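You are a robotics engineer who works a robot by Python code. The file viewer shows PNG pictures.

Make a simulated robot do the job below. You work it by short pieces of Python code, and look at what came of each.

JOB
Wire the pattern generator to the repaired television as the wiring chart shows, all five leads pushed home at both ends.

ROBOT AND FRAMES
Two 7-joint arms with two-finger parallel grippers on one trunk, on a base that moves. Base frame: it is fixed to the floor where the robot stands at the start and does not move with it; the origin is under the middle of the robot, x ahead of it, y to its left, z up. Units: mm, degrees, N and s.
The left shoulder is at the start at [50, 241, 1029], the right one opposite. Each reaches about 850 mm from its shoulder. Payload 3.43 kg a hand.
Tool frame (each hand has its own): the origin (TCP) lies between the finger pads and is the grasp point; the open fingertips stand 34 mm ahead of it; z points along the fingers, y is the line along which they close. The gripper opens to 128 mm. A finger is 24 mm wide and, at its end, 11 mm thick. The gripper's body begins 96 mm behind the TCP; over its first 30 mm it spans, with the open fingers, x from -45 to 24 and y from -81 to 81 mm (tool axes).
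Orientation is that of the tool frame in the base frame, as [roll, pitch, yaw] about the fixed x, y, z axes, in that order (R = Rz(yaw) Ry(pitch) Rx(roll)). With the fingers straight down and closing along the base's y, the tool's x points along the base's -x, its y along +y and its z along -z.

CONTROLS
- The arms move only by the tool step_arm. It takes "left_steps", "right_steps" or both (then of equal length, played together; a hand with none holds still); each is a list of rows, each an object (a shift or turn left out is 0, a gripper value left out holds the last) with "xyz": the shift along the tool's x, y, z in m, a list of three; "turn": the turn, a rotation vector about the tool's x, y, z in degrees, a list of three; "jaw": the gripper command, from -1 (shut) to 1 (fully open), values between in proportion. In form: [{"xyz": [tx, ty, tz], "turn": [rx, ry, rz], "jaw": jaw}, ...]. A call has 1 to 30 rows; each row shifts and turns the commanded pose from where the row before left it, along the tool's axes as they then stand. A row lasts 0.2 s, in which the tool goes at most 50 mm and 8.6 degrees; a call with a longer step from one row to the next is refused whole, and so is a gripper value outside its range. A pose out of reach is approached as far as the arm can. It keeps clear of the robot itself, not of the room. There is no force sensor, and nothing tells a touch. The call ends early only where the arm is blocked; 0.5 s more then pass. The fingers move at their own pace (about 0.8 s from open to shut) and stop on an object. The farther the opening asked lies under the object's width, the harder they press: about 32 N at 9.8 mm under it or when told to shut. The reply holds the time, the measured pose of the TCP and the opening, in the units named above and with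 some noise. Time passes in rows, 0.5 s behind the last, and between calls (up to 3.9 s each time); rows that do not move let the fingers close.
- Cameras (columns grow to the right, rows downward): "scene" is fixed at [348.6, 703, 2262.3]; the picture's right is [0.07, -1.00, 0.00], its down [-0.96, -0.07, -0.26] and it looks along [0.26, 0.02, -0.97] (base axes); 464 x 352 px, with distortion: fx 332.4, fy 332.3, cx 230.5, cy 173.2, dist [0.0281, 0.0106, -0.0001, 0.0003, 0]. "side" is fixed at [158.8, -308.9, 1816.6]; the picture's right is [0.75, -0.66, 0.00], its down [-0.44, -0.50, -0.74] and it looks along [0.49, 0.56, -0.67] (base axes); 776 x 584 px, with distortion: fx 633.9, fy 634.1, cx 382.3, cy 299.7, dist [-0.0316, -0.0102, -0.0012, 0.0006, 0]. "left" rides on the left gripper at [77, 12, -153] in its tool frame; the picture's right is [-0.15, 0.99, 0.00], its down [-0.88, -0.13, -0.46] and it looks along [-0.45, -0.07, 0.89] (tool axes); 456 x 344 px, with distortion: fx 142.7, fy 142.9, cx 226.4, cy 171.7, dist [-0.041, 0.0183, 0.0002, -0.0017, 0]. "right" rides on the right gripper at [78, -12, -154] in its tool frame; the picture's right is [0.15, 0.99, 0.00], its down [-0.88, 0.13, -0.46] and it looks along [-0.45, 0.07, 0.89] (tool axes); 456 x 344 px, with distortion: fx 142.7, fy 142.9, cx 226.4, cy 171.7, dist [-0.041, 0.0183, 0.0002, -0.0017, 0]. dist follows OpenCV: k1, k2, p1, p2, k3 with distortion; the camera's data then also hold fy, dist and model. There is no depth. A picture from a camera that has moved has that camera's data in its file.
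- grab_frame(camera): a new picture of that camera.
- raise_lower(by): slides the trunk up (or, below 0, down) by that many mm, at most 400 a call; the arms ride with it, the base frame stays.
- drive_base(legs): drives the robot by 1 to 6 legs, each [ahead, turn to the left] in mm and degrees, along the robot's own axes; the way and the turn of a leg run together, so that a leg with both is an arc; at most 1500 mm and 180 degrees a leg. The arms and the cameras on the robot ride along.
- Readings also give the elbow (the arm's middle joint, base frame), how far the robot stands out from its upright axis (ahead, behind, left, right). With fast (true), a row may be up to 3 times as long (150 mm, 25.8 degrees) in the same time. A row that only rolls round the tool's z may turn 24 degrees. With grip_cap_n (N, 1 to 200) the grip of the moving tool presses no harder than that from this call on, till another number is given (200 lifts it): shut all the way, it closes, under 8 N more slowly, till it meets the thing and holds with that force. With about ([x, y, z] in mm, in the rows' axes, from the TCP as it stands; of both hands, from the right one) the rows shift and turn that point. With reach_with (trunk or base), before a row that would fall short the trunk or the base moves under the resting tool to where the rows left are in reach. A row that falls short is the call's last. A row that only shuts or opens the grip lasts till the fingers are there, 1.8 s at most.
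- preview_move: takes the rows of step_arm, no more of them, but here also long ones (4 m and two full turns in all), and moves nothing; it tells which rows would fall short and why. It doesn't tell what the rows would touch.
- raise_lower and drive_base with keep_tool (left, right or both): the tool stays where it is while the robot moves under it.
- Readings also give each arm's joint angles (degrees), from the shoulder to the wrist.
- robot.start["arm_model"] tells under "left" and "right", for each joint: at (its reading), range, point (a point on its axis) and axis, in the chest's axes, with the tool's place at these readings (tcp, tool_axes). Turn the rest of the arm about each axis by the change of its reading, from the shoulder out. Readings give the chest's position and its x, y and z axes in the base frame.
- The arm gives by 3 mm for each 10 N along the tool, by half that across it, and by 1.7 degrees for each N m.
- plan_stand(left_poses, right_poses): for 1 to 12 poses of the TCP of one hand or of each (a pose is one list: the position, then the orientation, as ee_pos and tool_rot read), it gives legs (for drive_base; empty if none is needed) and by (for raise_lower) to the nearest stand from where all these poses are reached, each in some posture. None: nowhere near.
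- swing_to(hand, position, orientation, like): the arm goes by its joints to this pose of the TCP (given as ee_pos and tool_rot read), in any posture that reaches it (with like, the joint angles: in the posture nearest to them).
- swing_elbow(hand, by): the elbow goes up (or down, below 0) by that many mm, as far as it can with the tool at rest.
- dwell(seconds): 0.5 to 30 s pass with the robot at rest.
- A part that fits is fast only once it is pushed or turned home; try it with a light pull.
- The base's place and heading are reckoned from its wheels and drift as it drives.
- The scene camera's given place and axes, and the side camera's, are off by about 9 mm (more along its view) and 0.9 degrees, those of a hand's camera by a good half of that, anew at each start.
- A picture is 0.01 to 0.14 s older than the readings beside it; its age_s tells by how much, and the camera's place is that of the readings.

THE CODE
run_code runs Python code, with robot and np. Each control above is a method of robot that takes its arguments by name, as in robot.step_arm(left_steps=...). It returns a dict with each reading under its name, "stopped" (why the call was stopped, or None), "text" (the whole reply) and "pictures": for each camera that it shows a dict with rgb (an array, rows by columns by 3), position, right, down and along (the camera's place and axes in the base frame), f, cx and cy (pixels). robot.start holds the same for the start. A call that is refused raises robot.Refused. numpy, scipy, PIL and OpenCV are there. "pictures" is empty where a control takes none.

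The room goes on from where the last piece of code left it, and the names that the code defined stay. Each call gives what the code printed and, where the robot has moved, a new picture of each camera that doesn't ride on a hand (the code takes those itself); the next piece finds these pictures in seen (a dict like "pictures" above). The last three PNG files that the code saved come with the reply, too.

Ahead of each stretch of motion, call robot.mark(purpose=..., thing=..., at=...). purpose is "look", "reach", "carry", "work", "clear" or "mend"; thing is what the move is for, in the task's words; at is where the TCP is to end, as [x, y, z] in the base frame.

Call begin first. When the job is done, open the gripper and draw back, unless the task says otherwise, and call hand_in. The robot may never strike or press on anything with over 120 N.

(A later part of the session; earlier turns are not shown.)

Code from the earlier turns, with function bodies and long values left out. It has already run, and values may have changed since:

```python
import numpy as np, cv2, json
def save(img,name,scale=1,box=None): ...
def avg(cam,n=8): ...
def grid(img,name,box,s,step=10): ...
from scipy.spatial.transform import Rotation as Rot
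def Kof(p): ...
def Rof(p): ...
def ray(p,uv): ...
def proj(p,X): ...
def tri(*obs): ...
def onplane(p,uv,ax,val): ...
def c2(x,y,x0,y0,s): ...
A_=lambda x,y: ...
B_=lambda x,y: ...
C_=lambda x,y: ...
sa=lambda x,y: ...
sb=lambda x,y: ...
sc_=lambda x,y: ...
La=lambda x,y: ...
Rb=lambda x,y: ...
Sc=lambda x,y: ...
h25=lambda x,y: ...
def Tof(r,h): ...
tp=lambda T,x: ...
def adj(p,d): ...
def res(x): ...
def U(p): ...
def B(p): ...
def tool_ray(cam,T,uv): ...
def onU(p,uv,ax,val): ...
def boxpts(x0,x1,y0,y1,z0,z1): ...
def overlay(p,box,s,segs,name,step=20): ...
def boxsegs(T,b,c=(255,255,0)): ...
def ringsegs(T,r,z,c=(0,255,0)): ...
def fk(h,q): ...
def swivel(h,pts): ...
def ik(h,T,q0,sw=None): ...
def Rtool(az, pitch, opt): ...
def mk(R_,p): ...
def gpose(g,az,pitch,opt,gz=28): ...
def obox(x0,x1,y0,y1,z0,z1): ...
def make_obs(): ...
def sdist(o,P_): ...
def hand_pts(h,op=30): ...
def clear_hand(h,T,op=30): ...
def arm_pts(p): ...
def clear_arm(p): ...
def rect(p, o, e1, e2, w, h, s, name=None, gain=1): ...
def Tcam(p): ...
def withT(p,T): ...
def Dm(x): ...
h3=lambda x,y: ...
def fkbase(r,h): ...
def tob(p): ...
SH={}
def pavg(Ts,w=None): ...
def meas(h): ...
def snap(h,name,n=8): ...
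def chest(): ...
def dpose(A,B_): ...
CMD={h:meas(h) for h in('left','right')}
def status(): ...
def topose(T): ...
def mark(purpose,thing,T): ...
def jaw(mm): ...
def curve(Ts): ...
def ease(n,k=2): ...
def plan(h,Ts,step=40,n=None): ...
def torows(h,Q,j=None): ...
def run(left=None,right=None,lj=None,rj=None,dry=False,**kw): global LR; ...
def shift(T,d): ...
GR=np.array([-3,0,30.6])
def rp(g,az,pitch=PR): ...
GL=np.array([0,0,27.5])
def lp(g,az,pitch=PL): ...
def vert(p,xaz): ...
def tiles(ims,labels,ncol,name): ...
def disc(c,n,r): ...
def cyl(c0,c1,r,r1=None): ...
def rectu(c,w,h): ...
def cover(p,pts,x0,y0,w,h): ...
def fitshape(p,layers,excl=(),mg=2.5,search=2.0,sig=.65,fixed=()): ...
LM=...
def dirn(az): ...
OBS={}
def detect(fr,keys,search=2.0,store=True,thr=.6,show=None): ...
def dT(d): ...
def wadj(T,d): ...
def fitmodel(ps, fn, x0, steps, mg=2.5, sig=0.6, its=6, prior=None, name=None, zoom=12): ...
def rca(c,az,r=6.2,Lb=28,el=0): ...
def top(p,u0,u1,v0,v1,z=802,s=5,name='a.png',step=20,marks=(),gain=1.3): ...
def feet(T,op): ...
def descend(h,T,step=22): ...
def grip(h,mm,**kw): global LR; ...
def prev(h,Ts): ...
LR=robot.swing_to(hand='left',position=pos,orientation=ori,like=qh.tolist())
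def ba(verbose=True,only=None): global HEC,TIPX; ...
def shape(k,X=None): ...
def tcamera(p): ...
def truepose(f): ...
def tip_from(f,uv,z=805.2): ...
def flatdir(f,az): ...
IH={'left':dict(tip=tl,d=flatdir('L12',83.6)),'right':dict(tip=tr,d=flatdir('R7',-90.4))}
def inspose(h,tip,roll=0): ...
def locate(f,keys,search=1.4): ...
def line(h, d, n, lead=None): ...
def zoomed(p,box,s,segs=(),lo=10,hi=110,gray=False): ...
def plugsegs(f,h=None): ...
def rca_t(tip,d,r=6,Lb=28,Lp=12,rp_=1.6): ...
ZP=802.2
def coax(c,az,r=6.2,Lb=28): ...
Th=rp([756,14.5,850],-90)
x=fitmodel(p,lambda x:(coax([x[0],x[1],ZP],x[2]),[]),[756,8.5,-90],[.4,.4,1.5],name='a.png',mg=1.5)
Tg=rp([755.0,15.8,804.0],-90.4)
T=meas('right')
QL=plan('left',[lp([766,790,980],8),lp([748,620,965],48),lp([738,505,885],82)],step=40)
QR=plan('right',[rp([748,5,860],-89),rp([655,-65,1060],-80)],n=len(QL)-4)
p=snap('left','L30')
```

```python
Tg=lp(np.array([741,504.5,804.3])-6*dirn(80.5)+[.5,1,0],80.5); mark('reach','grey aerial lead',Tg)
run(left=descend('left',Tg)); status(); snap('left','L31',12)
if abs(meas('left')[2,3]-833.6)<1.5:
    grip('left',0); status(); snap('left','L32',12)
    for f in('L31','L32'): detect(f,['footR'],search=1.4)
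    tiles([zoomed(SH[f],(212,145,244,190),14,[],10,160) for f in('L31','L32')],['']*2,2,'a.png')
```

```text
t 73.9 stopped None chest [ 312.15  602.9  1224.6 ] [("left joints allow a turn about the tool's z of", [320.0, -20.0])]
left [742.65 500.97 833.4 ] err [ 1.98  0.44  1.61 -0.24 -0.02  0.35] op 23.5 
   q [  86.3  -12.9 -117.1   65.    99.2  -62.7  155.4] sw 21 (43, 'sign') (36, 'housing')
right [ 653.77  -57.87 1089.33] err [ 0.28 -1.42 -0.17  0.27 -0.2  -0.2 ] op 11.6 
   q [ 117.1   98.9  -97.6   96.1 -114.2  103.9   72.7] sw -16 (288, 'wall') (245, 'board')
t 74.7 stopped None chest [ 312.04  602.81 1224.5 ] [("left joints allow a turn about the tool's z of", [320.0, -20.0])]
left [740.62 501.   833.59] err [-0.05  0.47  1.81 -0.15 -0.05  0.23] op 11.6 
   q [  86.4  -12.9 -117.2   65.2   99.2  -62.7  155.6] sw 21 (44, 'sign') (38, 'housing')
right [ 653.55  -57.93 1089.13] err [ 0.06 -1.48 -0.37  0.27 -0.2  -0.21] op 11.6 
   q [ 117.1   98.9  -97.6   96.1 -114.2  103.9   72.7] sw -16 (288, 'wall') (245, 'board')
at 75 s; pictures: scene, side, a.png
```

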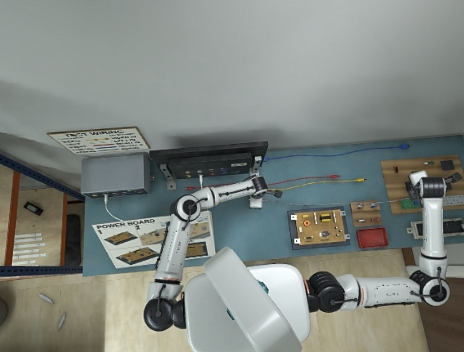

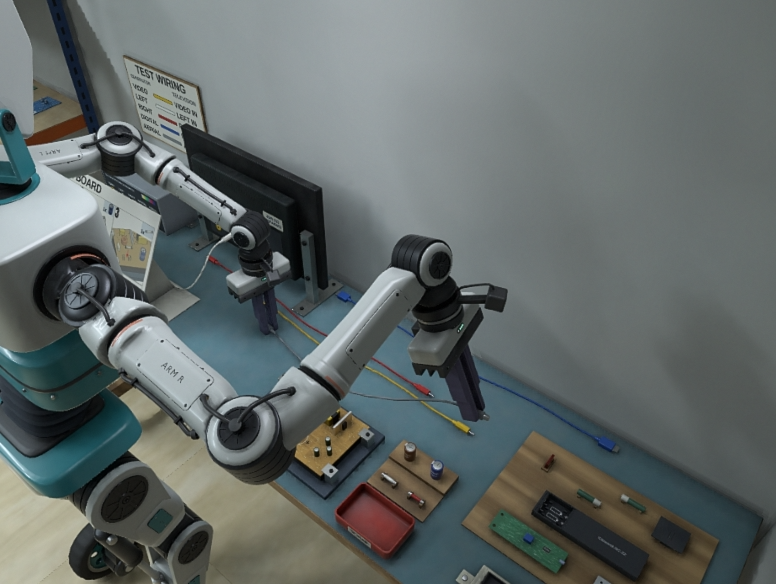

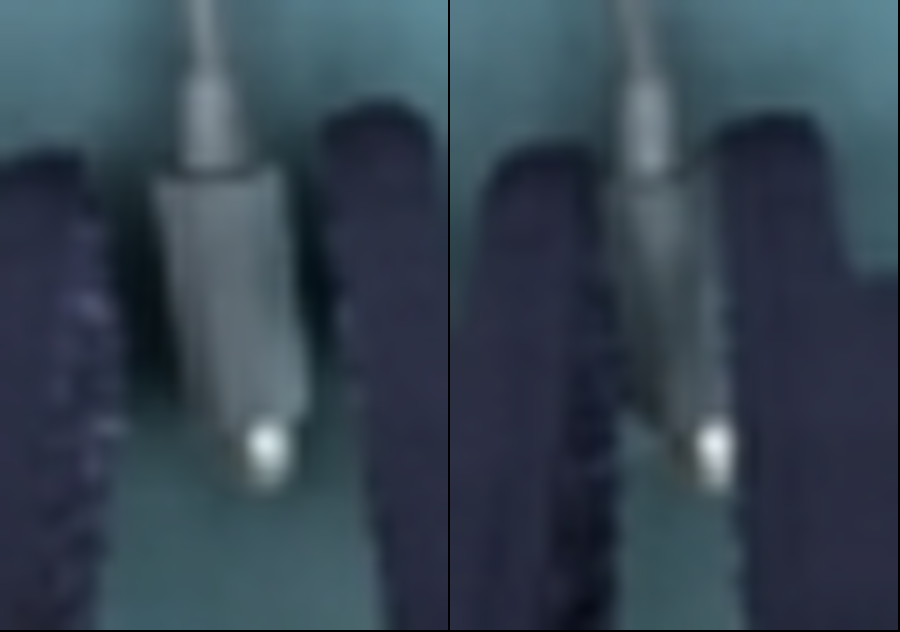

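```python
ba(False)
t=tip_from('L32',(229.9,178.0),ZP+.5); print(t); t[1]=.3
IH['left']=dict(tip=t,d=flatdir('L32',80.5),Lp=10); print(IH['left'])
IH['right']['tip'][1]=.2
def pitched(h,T,deg):
    t=tp(T,IH[h]['tip']); R_=Rot.from_euler('y',-deg,degrees=True).as_matrix()@T[:3,:3]; return mk(R_,t-R_@IH[h]['tip'])
TLp=shift(pitched('left',inspose('left',LM['genA']-[5,0,0]),.7),[.5,1.6,.6]); TRp=shift(inspose('right',LM['tvA']-[5,0,0]),[.5,1.3,-.3])
QL=plan('left',[lp([742,504,860],78),lp([750,620,965],32),lp([768,800,980],0),lp([768,950,935],0),shift(TLp,[-2,-5,22]),TLp],step=38)
QR=plan('right',[rp([690,60,1050],-75),rp([735,290,1005],-42),rp([775,480,935],-5),shift(TRp,[-6,-18,3]),TRp],n=len(QL))
print(len(QL),len(QR),[round(np.linalg.norm(tp(a,GL)-tp(b,GR))) for a,b in zip(QL,QR)])
print([clear_hand('left',T,12)[0] for T in QL],[clear_hand('right',T,12)[0] for T in QR])
print(robot.preview_move(left_steps=torows('left',QL)[:30],right_steps=torows('right',QR)[:30])['text'])
mark('carry','grey aerial lead',TLp)
run(left=QL,right=QR); status(); snap('left','L33',12); snap('right','R33',12)
sh=locate('L33',['genY','genR','genB','footL','tvYl','tvYu']); print(LM['genA']); s2=locate('R33',['tvYu','tvYl','tvWu','tvRu','tvBu','tvRl','tvA','footL','footR']); print(LM['tvA'])
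tiles(sh[0]+s2[0],sh[1]+s2[1],8,'b.png')
def plugsegs(f,h=None):
    h=h or SH[f]['h']; T=truepose(f); I=IH[h]; t=tp(T,I['tip']); d=T[:3,:3]@I['d']; Lp=I.get('Lp',13); r=4 if Lp==10 else 1.6; Lb=26 if Lp==10 else 28
    return [(cyl(t,t-Lp*d,r),(255,0,0)),(cyl(t-Lp*d,t-(Lp+Lb)*d,6.5 if Lp==10 else 6),(255,0,0))]
def look2(fl,kl,fr,kr,name='a.png'):
    ims=[]
    if fl: ims+=[zoomed(SH[fl],(215,148,243,192),12,s_,10,140) for s_ in([],plugsegs(fl)+[(l,(0,255,0)) for l in shape(kl)[0]])]
    if fr: ims+=[zoomed(SH[fr],(212,130,240,174),12,s_,10,200) for s_ in([],plugsegs(fr)+[(l,(0,255,0)) for l in shape(kr)[0]])]
    tiles(ims,['']*len(ims),4,name)
look2('L33','genA','R33','tvA'); save(SH['L33']['rgb'],'l.png',2.5)
```

```text
cost 61.5 820
outliers [('R13', 'redR', [0.8, 0.3])]
[-26.13   0.67  30.1 ]
{'tip': array([-26.13,   0.3 ,  30.1 ]), 'd': array([-1.  ,  0.  , -0.04]), 'Lp': 10}
23 23 [610, 582, 545, 514, 488, 465, 445, 428, 414, 401, 395, 397, 404, 413, 421, 428, 437, 444, 447, 446, 440, 430, 423]
[37, 36, 34, 32, 32, 32, 33, 35, 39, 44, 45, 45, 45, 46, 47, 45, 40, 53, 38, 27, 22, 19, 18] [237, 224, 206, 192, 182, 174, 170, 164, 159, 153, 147, 142, 134, 122, 117, 100, 84, 70, 53, 41, 29, 22, 18]
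every row is in reach
t 79.9 stopped None chest [ 312.71  603.21 1226.  ] [("left joints allow a turn about the tool's z of", [190.0, -140.0]), ("right joints allow a turn about the tool's z of", [120.0, -270.0])]
left [ 774.25 1000.33  883.06] err [-3.56  1.19  0.38  0.1   0.07  0.04] op 11.6 
   q [  93.9   58.8 -115.3   88.2   93.6  -69.5   26.2] sw 18 (56, 'sign') (18, 'sign')
right [804.52 579.63 923.29] err [-1.33 -0.5  -0.61  0.1  -0.15  0.15] op 11.6 
   q [  91.6   18.2 -107.3  101.7 -115.1   72.7   92.1] sw 12 (107, 'sign') (19, 'housing')
cost 62.3 838
outliers [('R13', 'redR', [0.8, 0.3])]
L33 ['genY', 'genR', 'genB', 'footL', 'tvYl', 'tvYu'] adj [ 0.2   0.11  0.06 -0.02 -0.02  0.  ] tip [ 799.79 1000.81  852.35] dir [1.   0.   0.01]
[807.65 997.82 851.33]
cost 64.0 856
outliers [('R13', 'redR', [0.8, 0.3]), ('R33', 'tvYu', [0.8, 0.1])]
R33 ['tvYu', 'tvWu', 'tvRu', 'tvBu', 'footL', 'footR'] adj [ 0.11  0.02  0.01  0.01  0.02 -0.01] tip [842.76 579.62 889.98] dir [1. 0. 0.]
[848.36 578.62 890.84]
at 80 s; pictures: scene, side, b.png, a.png, l.png
```

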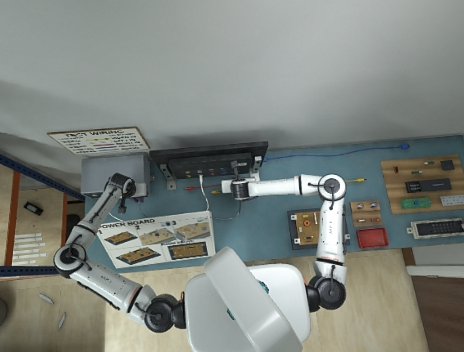

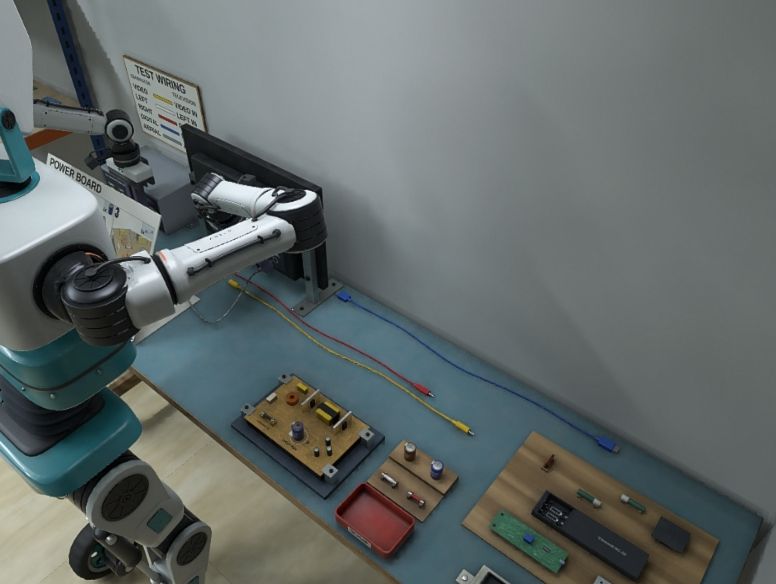

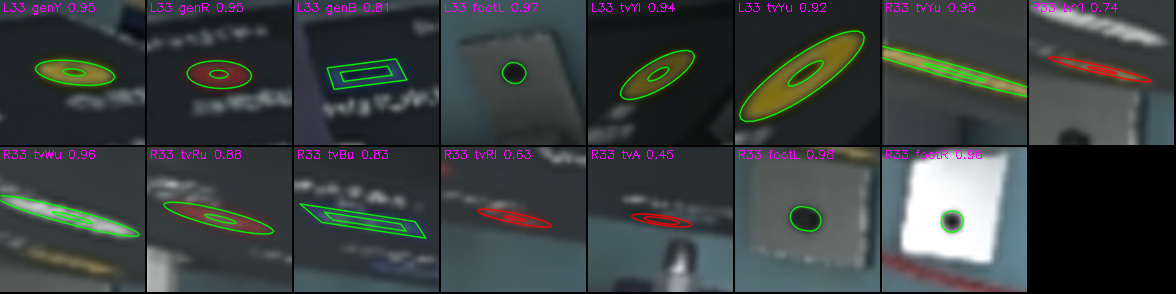

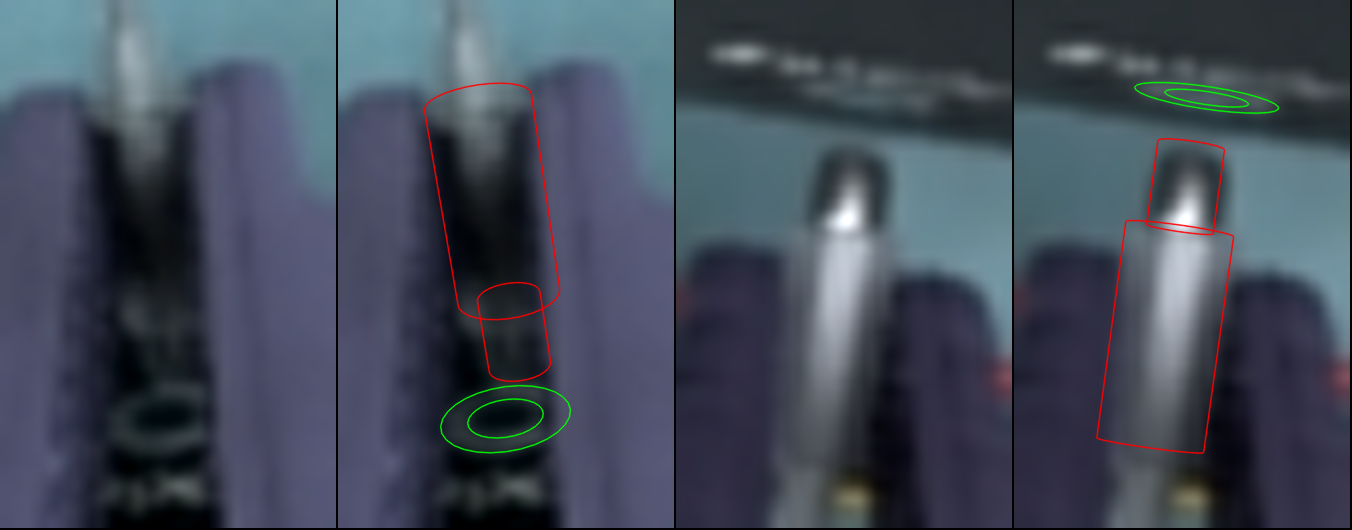

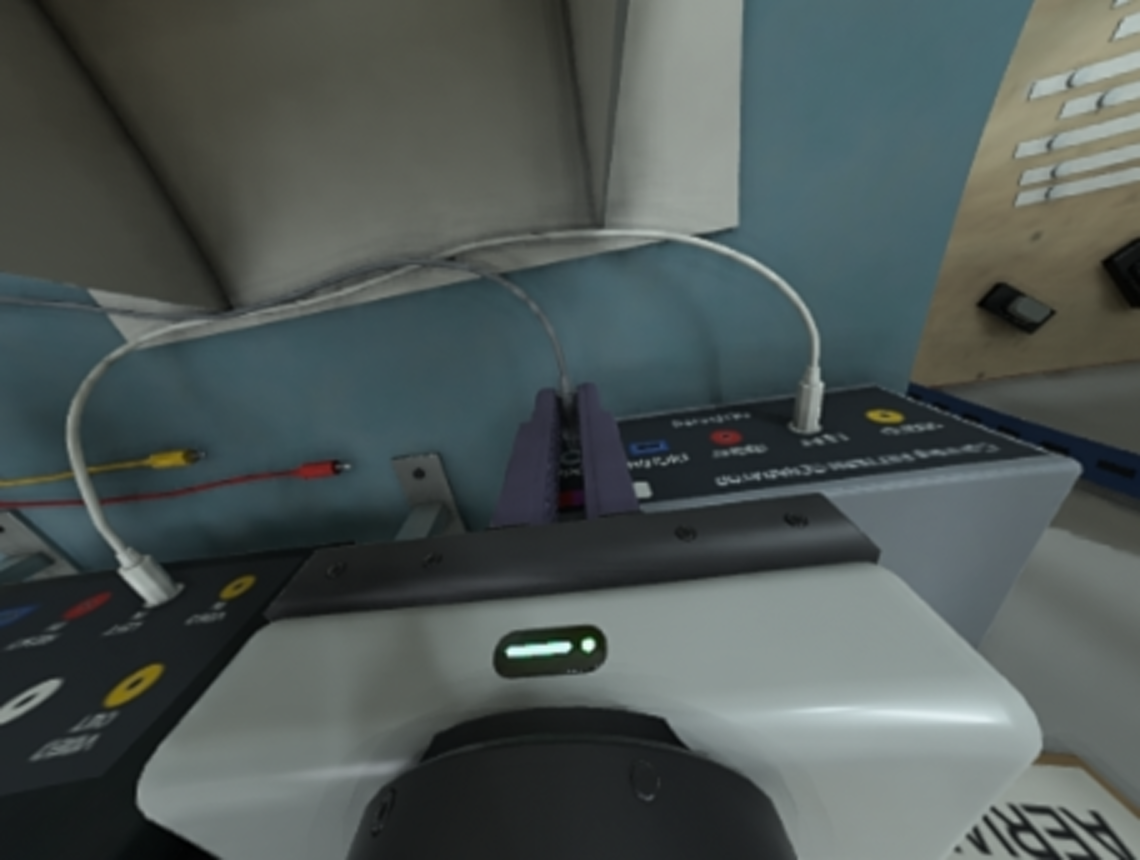

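```python
def tipnow(f): return tp(truepose(f),IH[SH[f]['h']]['tip'])
snap('left','L34',8); snap('right','R34',8)
locate('L34',['genY','genR','genB','footL','tvYl']); locate('R34',['tvWu','tvRu','tvBu','footL','footR'])
def start(h,f,k,depth,off=(0,0,0)):
    d=LM[k]+off-tipnow(f); gap=d[0]; lat=np.array([0,d[1],d[2]])
    us=[.3*(gap-2),.7*(gap-2),gap-2,gap-.8,gap+.8,gap+depth*.65,gap+depth]; fr=[.6,1,1,1,1,1,1]
    print(h,'correction',d); return [shift(CMD[h],lat*a+[u,0,0]) for u,a in zip(us,fr)]
QL=start('left','L34','genA',3.5); QR=start('right','R34','tvA',3.5)
mark('work','grey aerial lead',QL[-1])
run(left=QL,right=QR); status(); snap('left','L35',12); snap('right','R35',12)
locate('L35',['genY','genR','genB','footL','tvYl']); locate('R35',['tvWu','tvRu','tvBu','footL','footR']); print(LM['genA'],LM['tvA'])
look2('L35','genA','R35','tvA')
```

```text
cost 64.4 872
outliers [('R13', 'redR', [0.8, 0.3]), ('R33', 'tvYu', [0.8, 0.1])]
L34 ['genY', 'genR', 'genB', 'footL', 'tvYl'] adj [ 0.24  0.11  0.   -0.01 -0.01  0.01] tip [ 799.82 1000.81  852.28] dir [1.   0.   0.01]
cost 65.1 888
outliers [('R13', 'redR', [0.8, 0.3]), ('R33', 'tvYu', [0.9, 0.1])]
R34 ['tvWu', 'tvRu', 'tvBu', 'footL', 'footR'] adj [ 0.08 -0.01  0.13  0.02  0.02 -0.01] tip [842.72 579.58 890.1 ] dir [1. 0. 0.]
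left correction [ 7.83 -3.   -0.96]
right correction [ 5.62 -0.96  0.75]
t 81.6 stopped None chest [ 312.58  603.03 1227.  ] [("left joints allow a turn about the tool's z of", [190.0, -140.0]), ("right joints allow a turn about the tool's z of", [120.0, -270.0])]
left [784.47 996.73 882.89] err [-4.66  0.59  1.17  0.24  0.59  0.23] op 11.6 
   q [  93.1   56.2 -114.7   84.8   94.7  -70.2   25.6] sw 18 (60, 'sign') (11, 'gen')
right [812.76 578.88 923.46] err [-2.2  -0.3  -1.19  0.12  0.3   0.11] op 11.6 
   q [  91.5   18.2 -106.9   99.5 -114.    72.1   89.8] sw 12 (102, 'housing') (11, 'housing')
cost 66.6 904
outliers [('R13', 'redR', [0.8, 0.3]), ('R33', 'tvYu', [0.9, 0.1])]
L35 ['genY', 'genR', 'genB', 'footL', 'tvYl'] adj [ 0.06  0.24 -0.53  0.01  0.01  0.06] tip [809.57 997.53 851.36] dir [1.   0.01 0.  ]
cost 68.6 920
outliers [('R13', 'redR', [0.8, 0.3]), ('R33', 'tvYu', [0.9, 0.1])]
R35 ['tvWu', 'tvRu', 'tvBu', 'footL', 'footR'] adj [0.4  0.27 0.4  0.01 0.01 0.03] tip [851.03 579.12 890.25] dir [ 1.    0.   -0.01]
[807.61 997.85 851.38] [848.3  578.58 890.88]
at 82 s; pictures: scene, side, a.png
```

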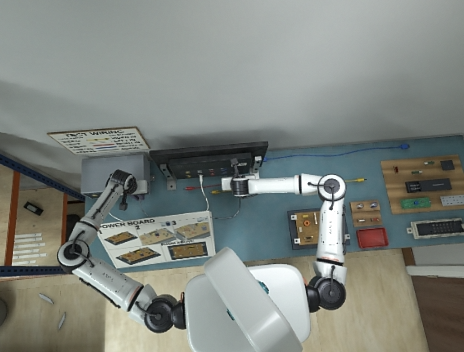

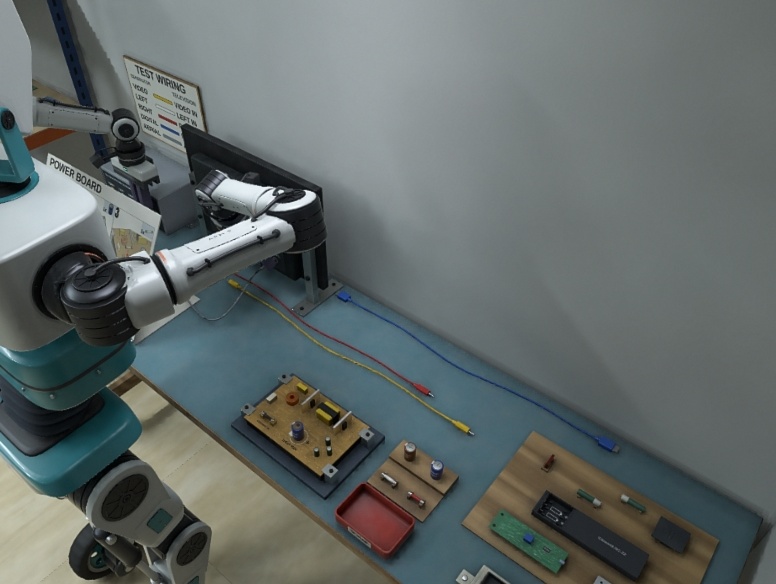

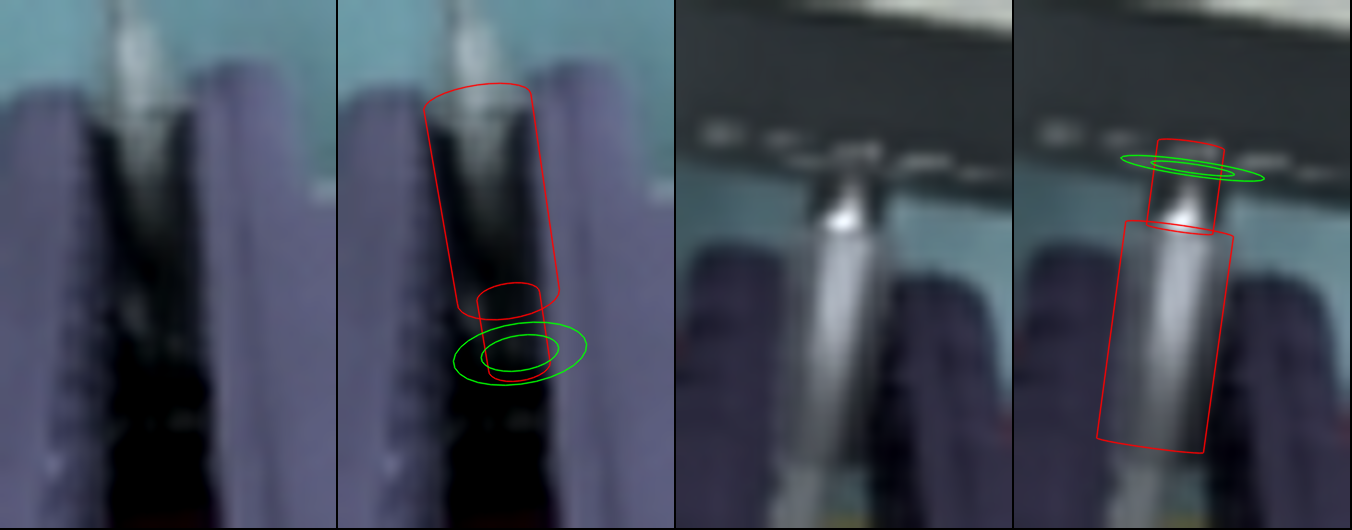

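```python
KL=['genY','genR','genB','footL']; KR=['tvWu','tvRu','footL','footR']
def push(dl,dr,tag,kl,kr,n=3):
    run(left=line('left',dl,n) if dl is not None else None,right=line('right',dr,n) if dr is not None else None); out=[]
    for h,d,f,ks in(('left',dl,'L'+tag,kl),('right',dr,'R'+tag,kr)):
        if d is None: out.append(None); continue
        snap(h,f,10); detect(f,ks,search=1.4,thr=.75)
    import io,contextlib
    with contextlib.redirect_stdout(io.StringIO()): ba(False)
    out={}
    for h,d,f in(('left',dl,'L'+tag),('right',dr,'R'+tag)):
        if d is not None: out[h]=tipnow(f); print(f,[k for g,k in OBS if g==f],'tip',out[h],'err',dpose(CMD[h],truepose(f)),'op',LR[h+'_opening'])
    return out
mark('work','grey aerial lead',shift(CMD['left'],[12,0,0]))
o=push([5,0,0],[5,0,-.3],'36',KL,KR)
if o['left'][0]>811.5 and o['right'][0]>853: o=push([7.3,0,0],[7.3,0,-.6],'37',KL,KR); look2('L37','genA','R37','tvA')
```

```text
L36 ['genY', 'genR', 'genB', 'footL'] tip [811.66 997.61 850.84] err [-7.32  0.85  0.28  0.37  0.95  0.26] op 11.6
R36 ['tvWu', 'tvRu', 'footL', 'footR'] tip [852.77 578.94 890.43] err [-4.95 -0.41 -0.18  0.24  0.5   0.35] op 11.6
at 82 s; pictures: scene, side
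```

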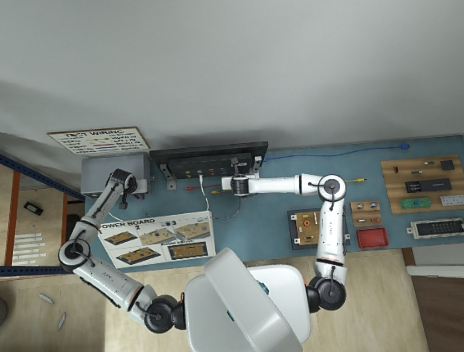

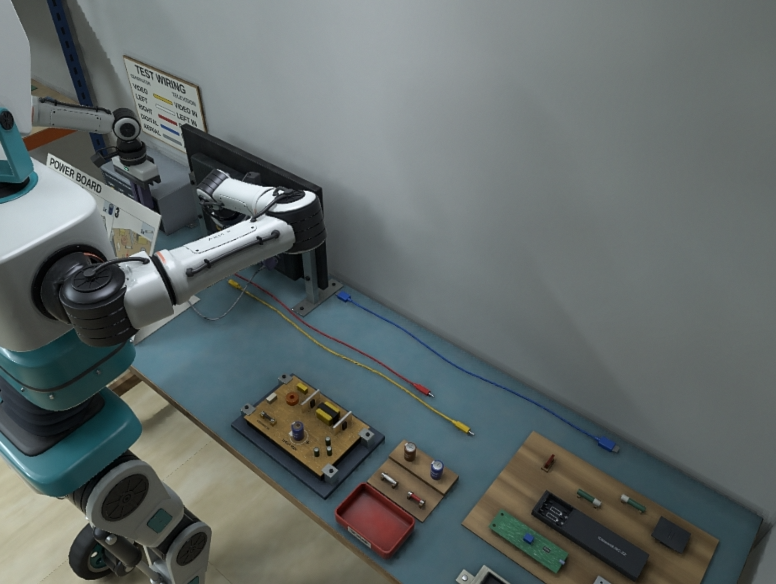

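```python
o=push([7.3,0,0],[7.6,0,-.6],'37',KL,KR); look2('L37','genA','R37','tvA')
```

```text
L37 ['genY', 'genR', 'genB', 'footL'] tip [815.49 997.51 851.35] err [-10.43   0.87   1.07   0.23   1.6    0.19] op 11.6
R37 ['tvWu', 'footL', 'footR'] tip [858.08 579.01 890.37] err [-7.11 -0.19  0.5   0.11  0.71  0.24] op 11.6
at 83 s; pictures: scene, side, a.png
```

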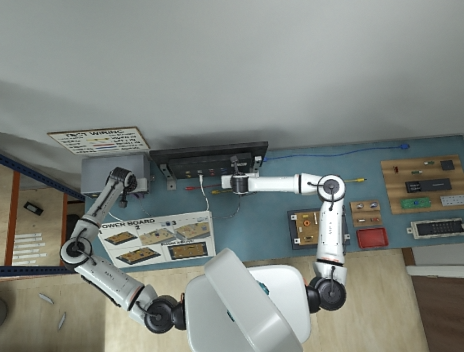

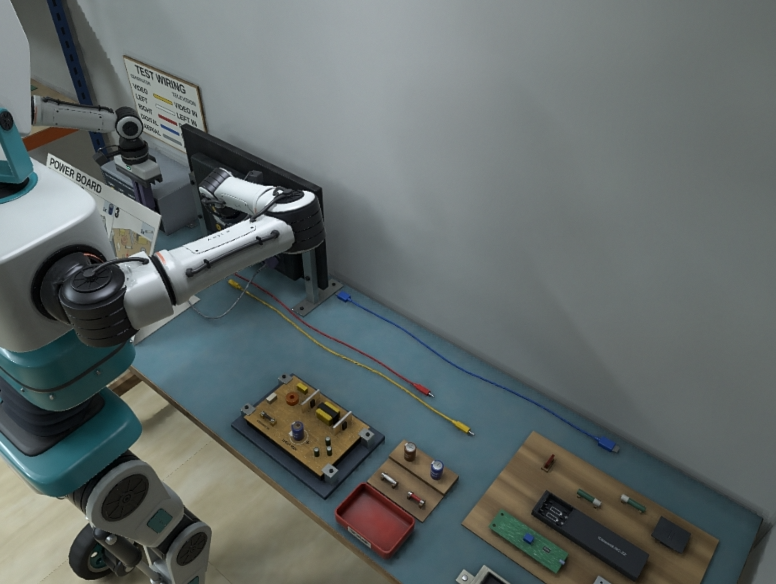

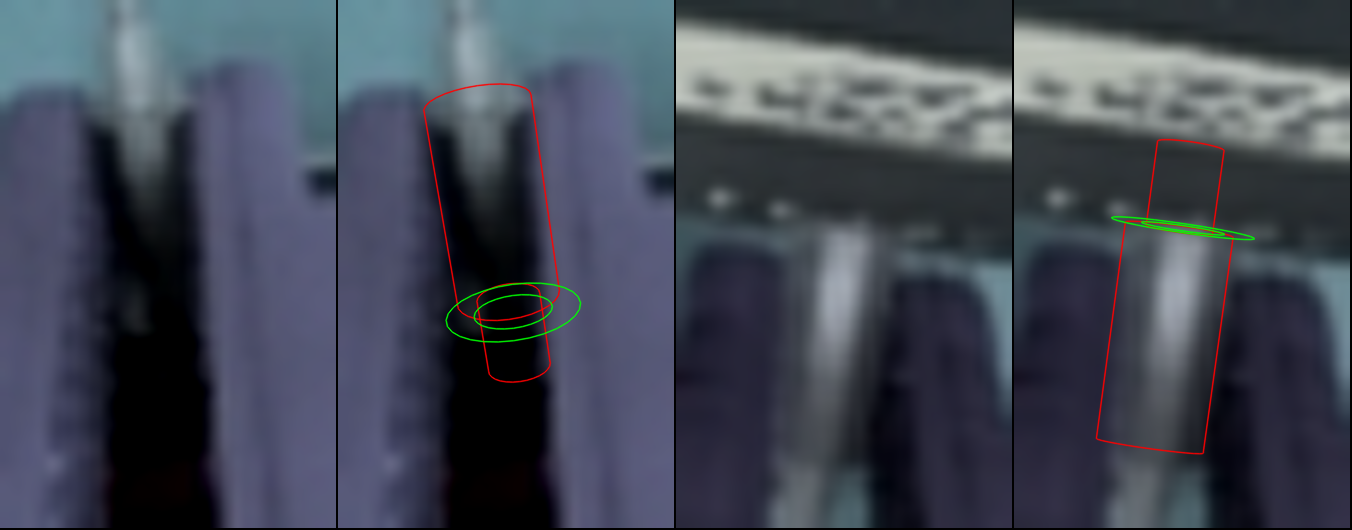

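```python
mark('work','grey aerial lead',shift(CMD['left'],[-8.7,0,0]))
o=push([-8.8,0,0],[-7.6,0,.9],'38',KL,['tvWu','footL','footR']); look2('L38','genA','R38','tvA')
```

```text
L38 ['genY', 'genR', 'genB', 'footL'] tip [815.45 997.55 850.95] err [-2.3   0.89  0.17  0.31  0.45  0.12] op 11.5
R38 ['tvWu', 'footL', 'footR'] tip [858.05 578.74 890.77] err [ 0.03 -0.32 -0.48  0.11 -0.02  0.02] op 11.6
at 84 s; pictures: scene, side, a.png
```

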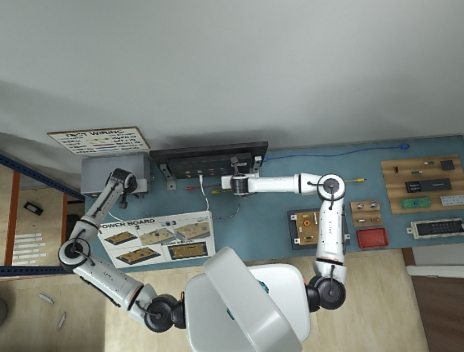

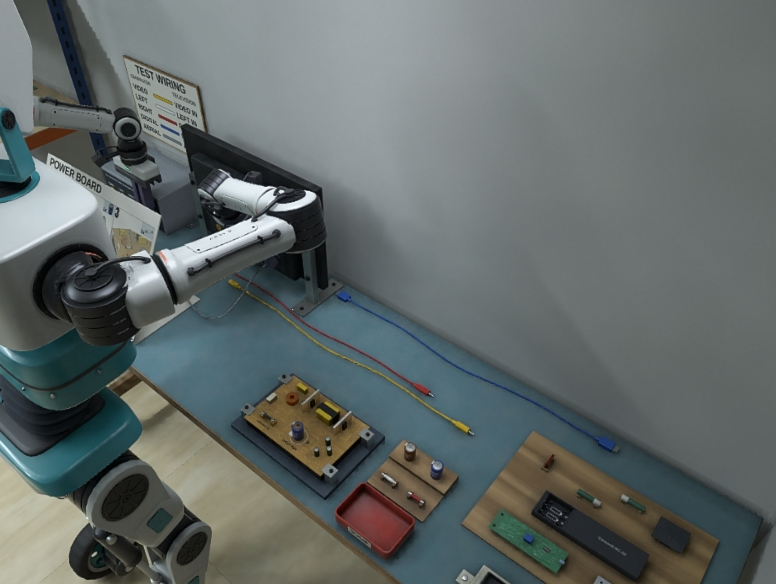

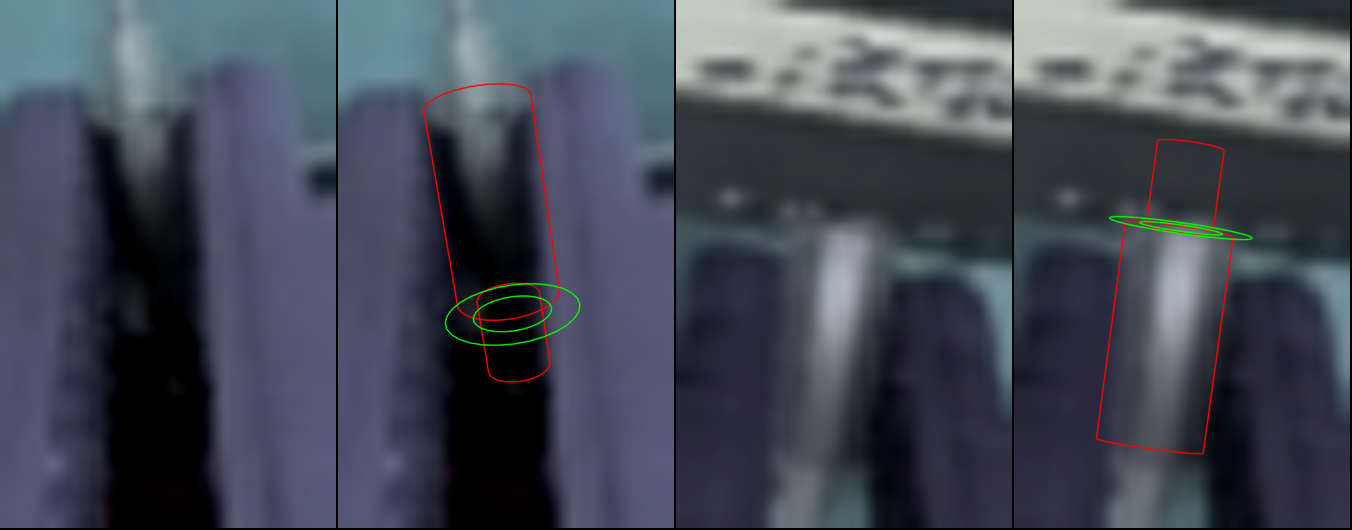

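```python
def release(mm=23,hands=('left','right')):
    global LR
    LR=robot.step_arm(**{h+'_steps':[{'jaw':jaw(mm)}] for h in hands})
mark('clear','grey aerial lead',shift(CMD['right'],[-14,0,40])); release()
Th=rp([791,19,848],-90)
QR=plan('right',[shift(CMD['right'],[-14,-6,42]),rp([790,450,955],-12),rp([785,250,950],-52),rp([790,70,905],-84),Th],step=42)
QL=plan('left',[shift(CMD['left'],[-8,0,42]),lp([768,935,965],0)],step=25)
print(len(QR),[clear_hand('right',T,23)[0] for T in QR],[clear_hand('left',T,23)[0] for T in QL]); prev('right',QR)
assert min(clear_hand('right',T,23)[0] for T in QR)>4
mark('reach','yellow lead',Th)
run(left=QL,right=QR); status(); p=snap('right','R39'); snap('left','L39',12)
x=fitmodel(p,lambda x:(rca([x[0],x[1],ZP],x[2],5.8,28),[]),[791,12.5,-90],[.4,.4,1.5],mg=1.5); print(x)
top(p,750,830,-40,70,ZP,6,'b.png',10); grid(SH['L39']['rgb'],'l.png',(90,110,380,240),5,20)
```

```text
18 [9, 17, 27, 35, 53, 67, 80, 84, 103, 122, 119, 116, 111, 106, 103, 108, 108, 106] [4, 8, 13, 17, 28, 42, 51, 56]
every row is in reach
t 89.0 stopped None chest [ 313.32  603.82 1223.3 ] [("left joints allow a turn about the tool's z of", [210.0, -130.0]), ("right joints allow a turn about the tool's z of", [60.0, -280.0])]
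left [767.56 932.88 994.26] err [-1.4  -2.12  1.78 -0.11 -0.    0.21] op 22.8 
   q [ 106.5   56.4 -111.    98.    99.4  -83.4   37.5] sw 11 (116, 'screen') (59, 'gen')
right [790.58  27.03 876.33] err [-0.42 -0.65 -1.17  0.22  0.11  0.2 ] op 22.9 
   q [  89.1   67.3 -113.1   75.9 -106.8   71.9  107.1] sw 19 (134, 'wall') (105, 'board')
[790.64  13.47 -90.33]
at 89 s; pictures: scene, side, b.png, l.png
```

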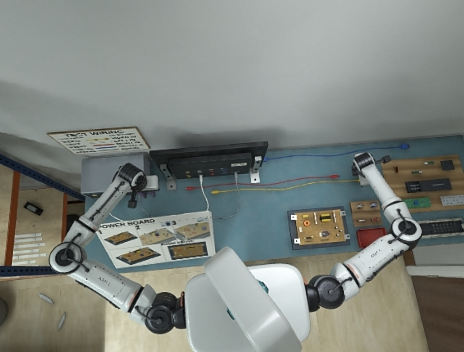

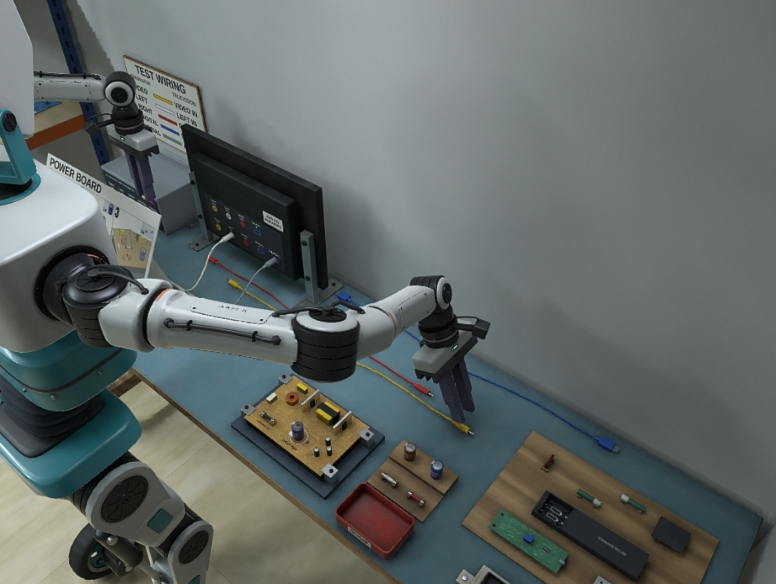

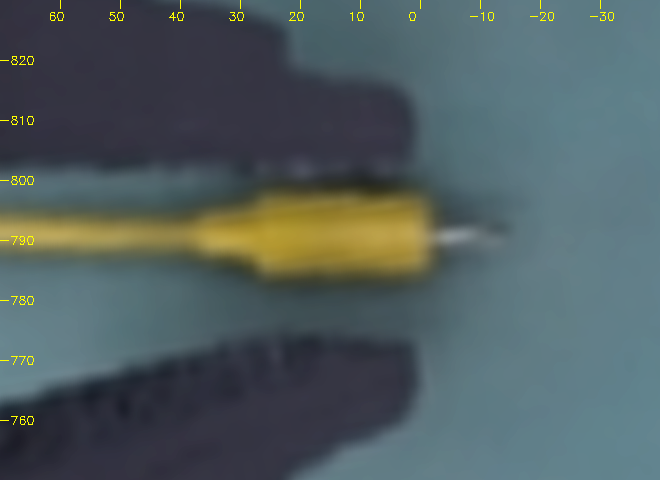

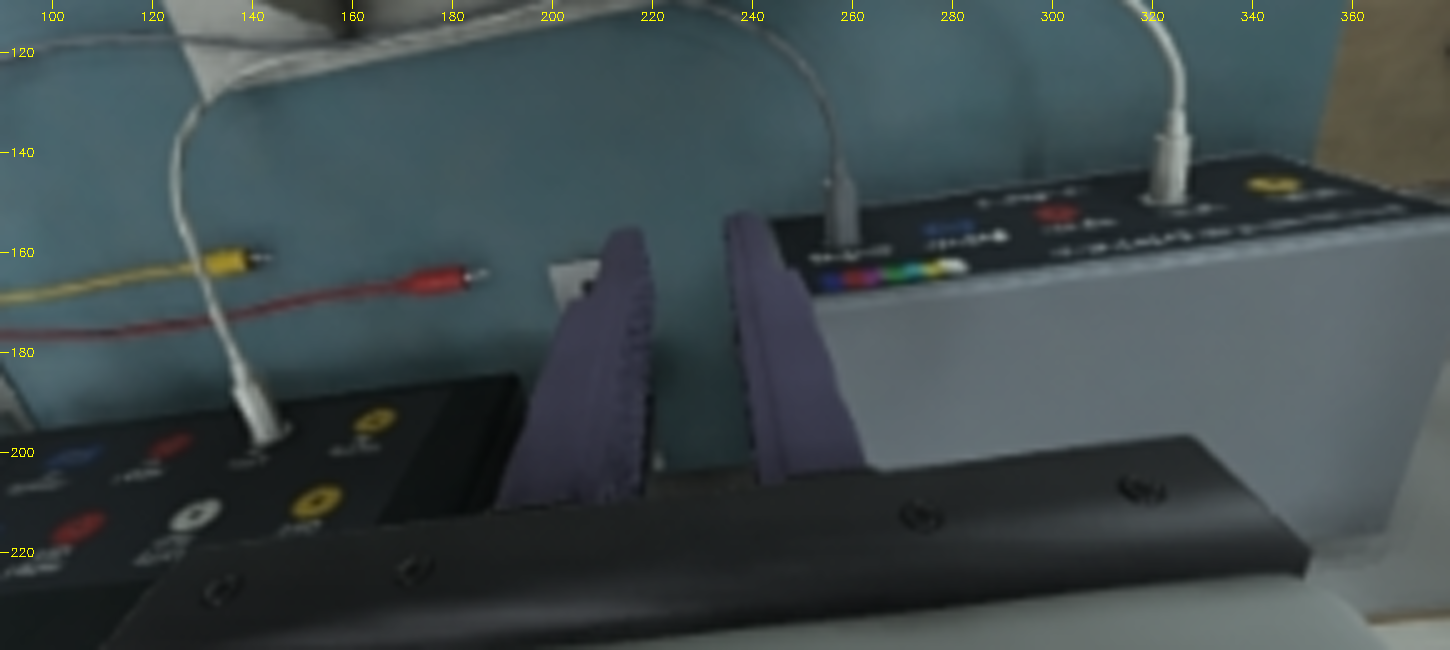

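```python
Tg=rp([791.0,20.0,804.0],-90.3); mark('reach','yellow lead',Tg)
run(right=descend('right',Tg)); snap('right','R40',10); print(meas('right')[:3,3])
assert abs(meas('right')[2,3]-835.8)<1.5
grip('right',0); snap('right','R41',12); print(meas('right')[:3,3],LR['right_opening'])
assert 10<LR['right_opening']<11.6
QL=plan('left',[lp([766,790,980],8),lp([756,620,970],48),lp([760,500,885],78)],step=40)
QR=plan('right',[rp([780,10,860],-88),rp([625,-62,1060],-78)],n=len(QL)-2)
print(len(QL),[clear_hand('left',T,24)[0] for T in QL]); prev('left',QL); prev('right',QR)
mark('carry','yellow lead',QR[-1])
run(left=QL,right=QR); status(); p=snap('left','L42'); snap('right','R42')
tiles([zoomed(SH[f],(210,130,242,178),12,[],10,220) for f in('R40','R41','R42')],['']*3,3,'a.png')
save(p['rgb'],'l.png',2.5); top(p,710,830,440,560,ZP,6,'b.png',10)
```

```text
[792.5   28.22 835.73]
[792.16  28.9  835.13] 10.9
16 [59, 49, 43, 46, 46, 45, 45, 44, 40, 37, 32, 23, 19, 18, 17, 17]
every row is in reach
every row is in reach
t 94.6 stopped None chest [ 312.94  603.37 1227.3 ] [("left joints allow a turn about the tool's z of", [320.0, -20.0]), ("right joints allow a turn about the tool's z of", [100.0, -240.0])]
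left [760.33 497.99 912.82] err [ 0.13 -2.95  0.34  0.07  0.15  0.23] op 22.8 
   q [  94.2  -12.  -112.    65.1  105.2  -69.6  150. ] sw 22 (78, 'housing') (17, 'housing')
right [ 625.24  -55.06 1089.58] err [ 2.04 -1.55  0.09 -0.02  0.07 -0.18] op 10.8 
   q [ 116.7  104.6  -95.3  101.6 -114.7  105.    69.6] sw -19 (318, 'wall') (243, 'board')
at 95 s; pictures: scene, side, a.png, l.png, b.png
```

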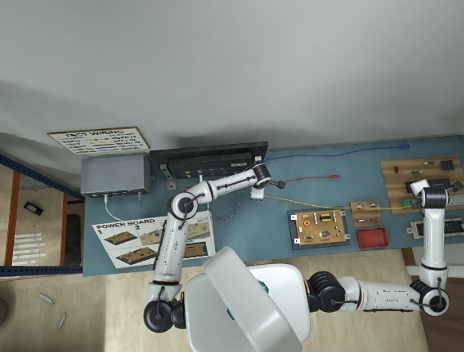

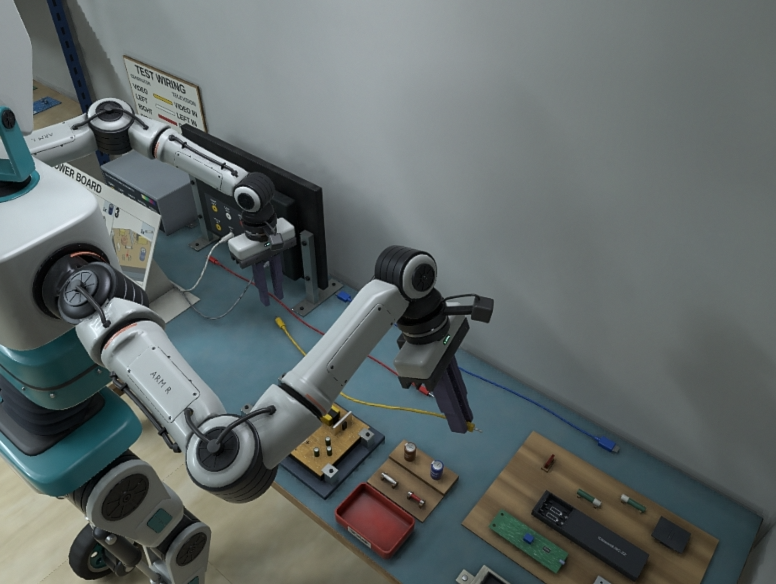

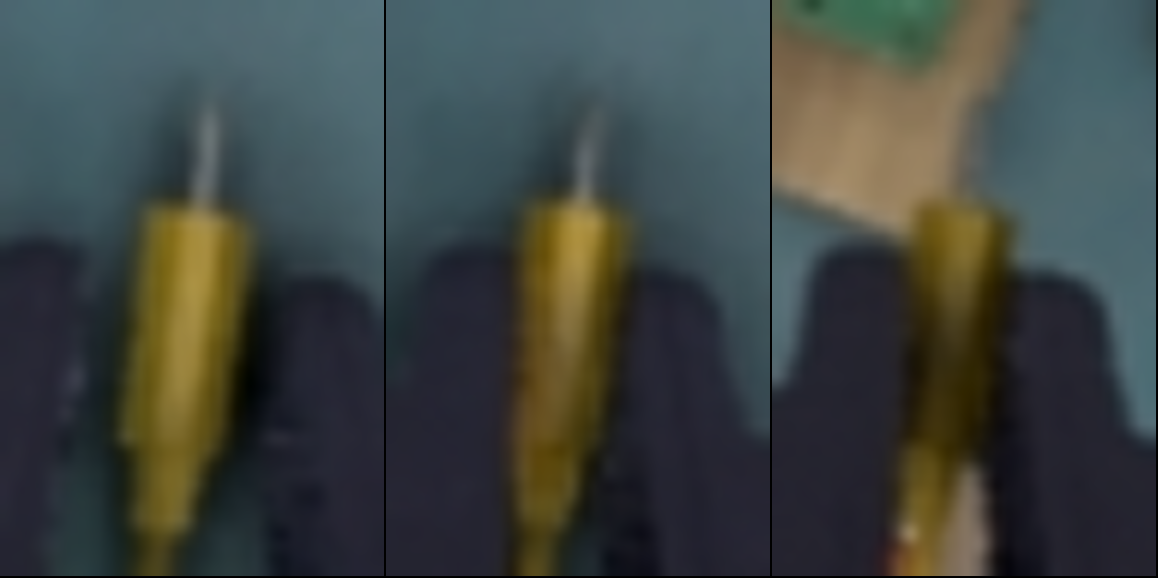

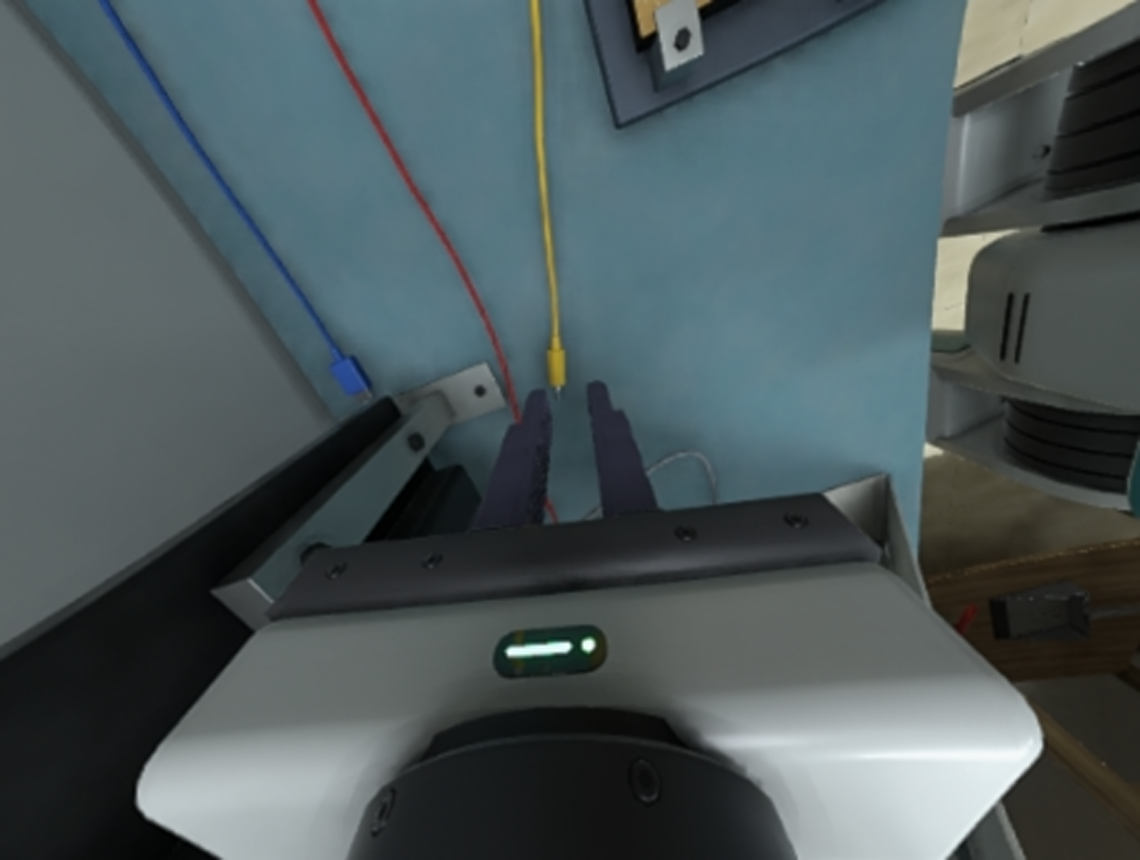

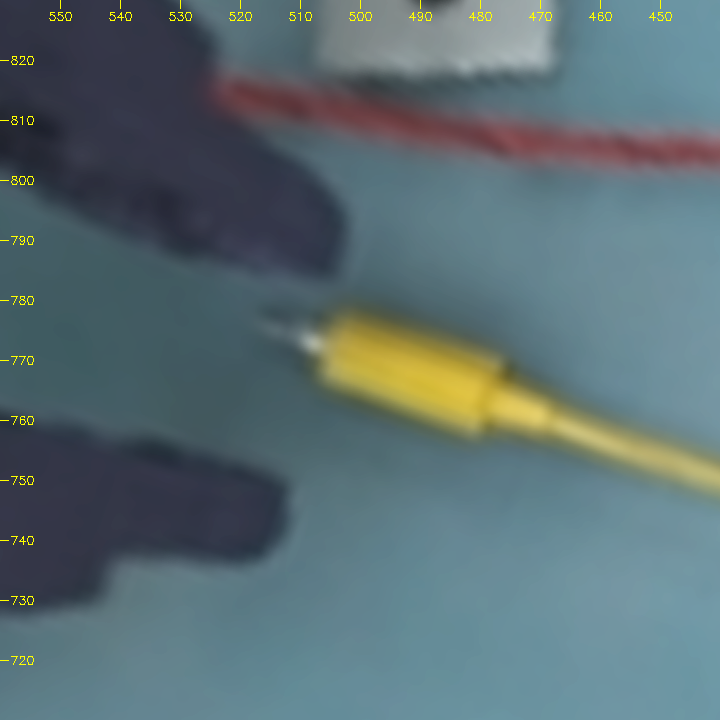

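```python
x=fitmodel(p,lambda x:(rca([x[0],x[1],ZP],x[2],5.8,28),[]),[768,491,72],[.4,.4,1.5],mg=1.5); print(x)
Tg=lp(np.array([x[0],x[1],804.3])-6.5*dirn(x[2])+[-1,1,0],x[2]); Q=descend('left',Tg); print([clear_hand('left',T,24) for T in Q][-1])
t=robot.preview_move(left_steps=torows('left',Q))['text']; print(t); assert t.startswith('every') and clear_hand('left',Tg,24)[0]>8
mark('reach','yellow lead',Tg); AZL=x[2]
run(left=Q); status(); snap('left','L43',12)
if abs(meas('left')[2,3]-833.6)<1.5:
    grip('left',0); print(meas('left')[:3,3],LR['left_opening']); snap('left','L44',12)
    for f in('L43','L44'): detect(f,['footR'],search=1.4)
    tiles([zoomed(SH[f],(212,145,244,190),14,[],10,200) for f in('L43','L44','L12')],['']*3,3,'a.png')
```

```text
[766.87 489.38  71.46]
(26, 'postR')
every row is in reach
t 96.0 stopped None chest [ 311.02  603.39 1228.2 ] [("left joints allow a turn about the tool's z of", [310.0, -10.0])]
left [763.45 484.4  833.73] err [-0.66 -0.73  1.95 -0.09  0.27  0.44] op 22.7 
   q [  82.4  -17.8 -115.    51.9  100.3  -66.2  138.9] sw 18 (42, 'sign') (26, 'postR')
right [ 624.1   -55.1  1089.07] err [ 0.91 -1.59 -0.43  0.07  0.07 -0.07] op 10.8 
   q [ 116.7  104.6  -95.3  101.6 -114.7  105.    69.6] sw -19 (320, 'wall') (243, 'board')
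[763.72 483.73 833.38] 11.1
at 97 s; pictures: scene, side, a.png
```

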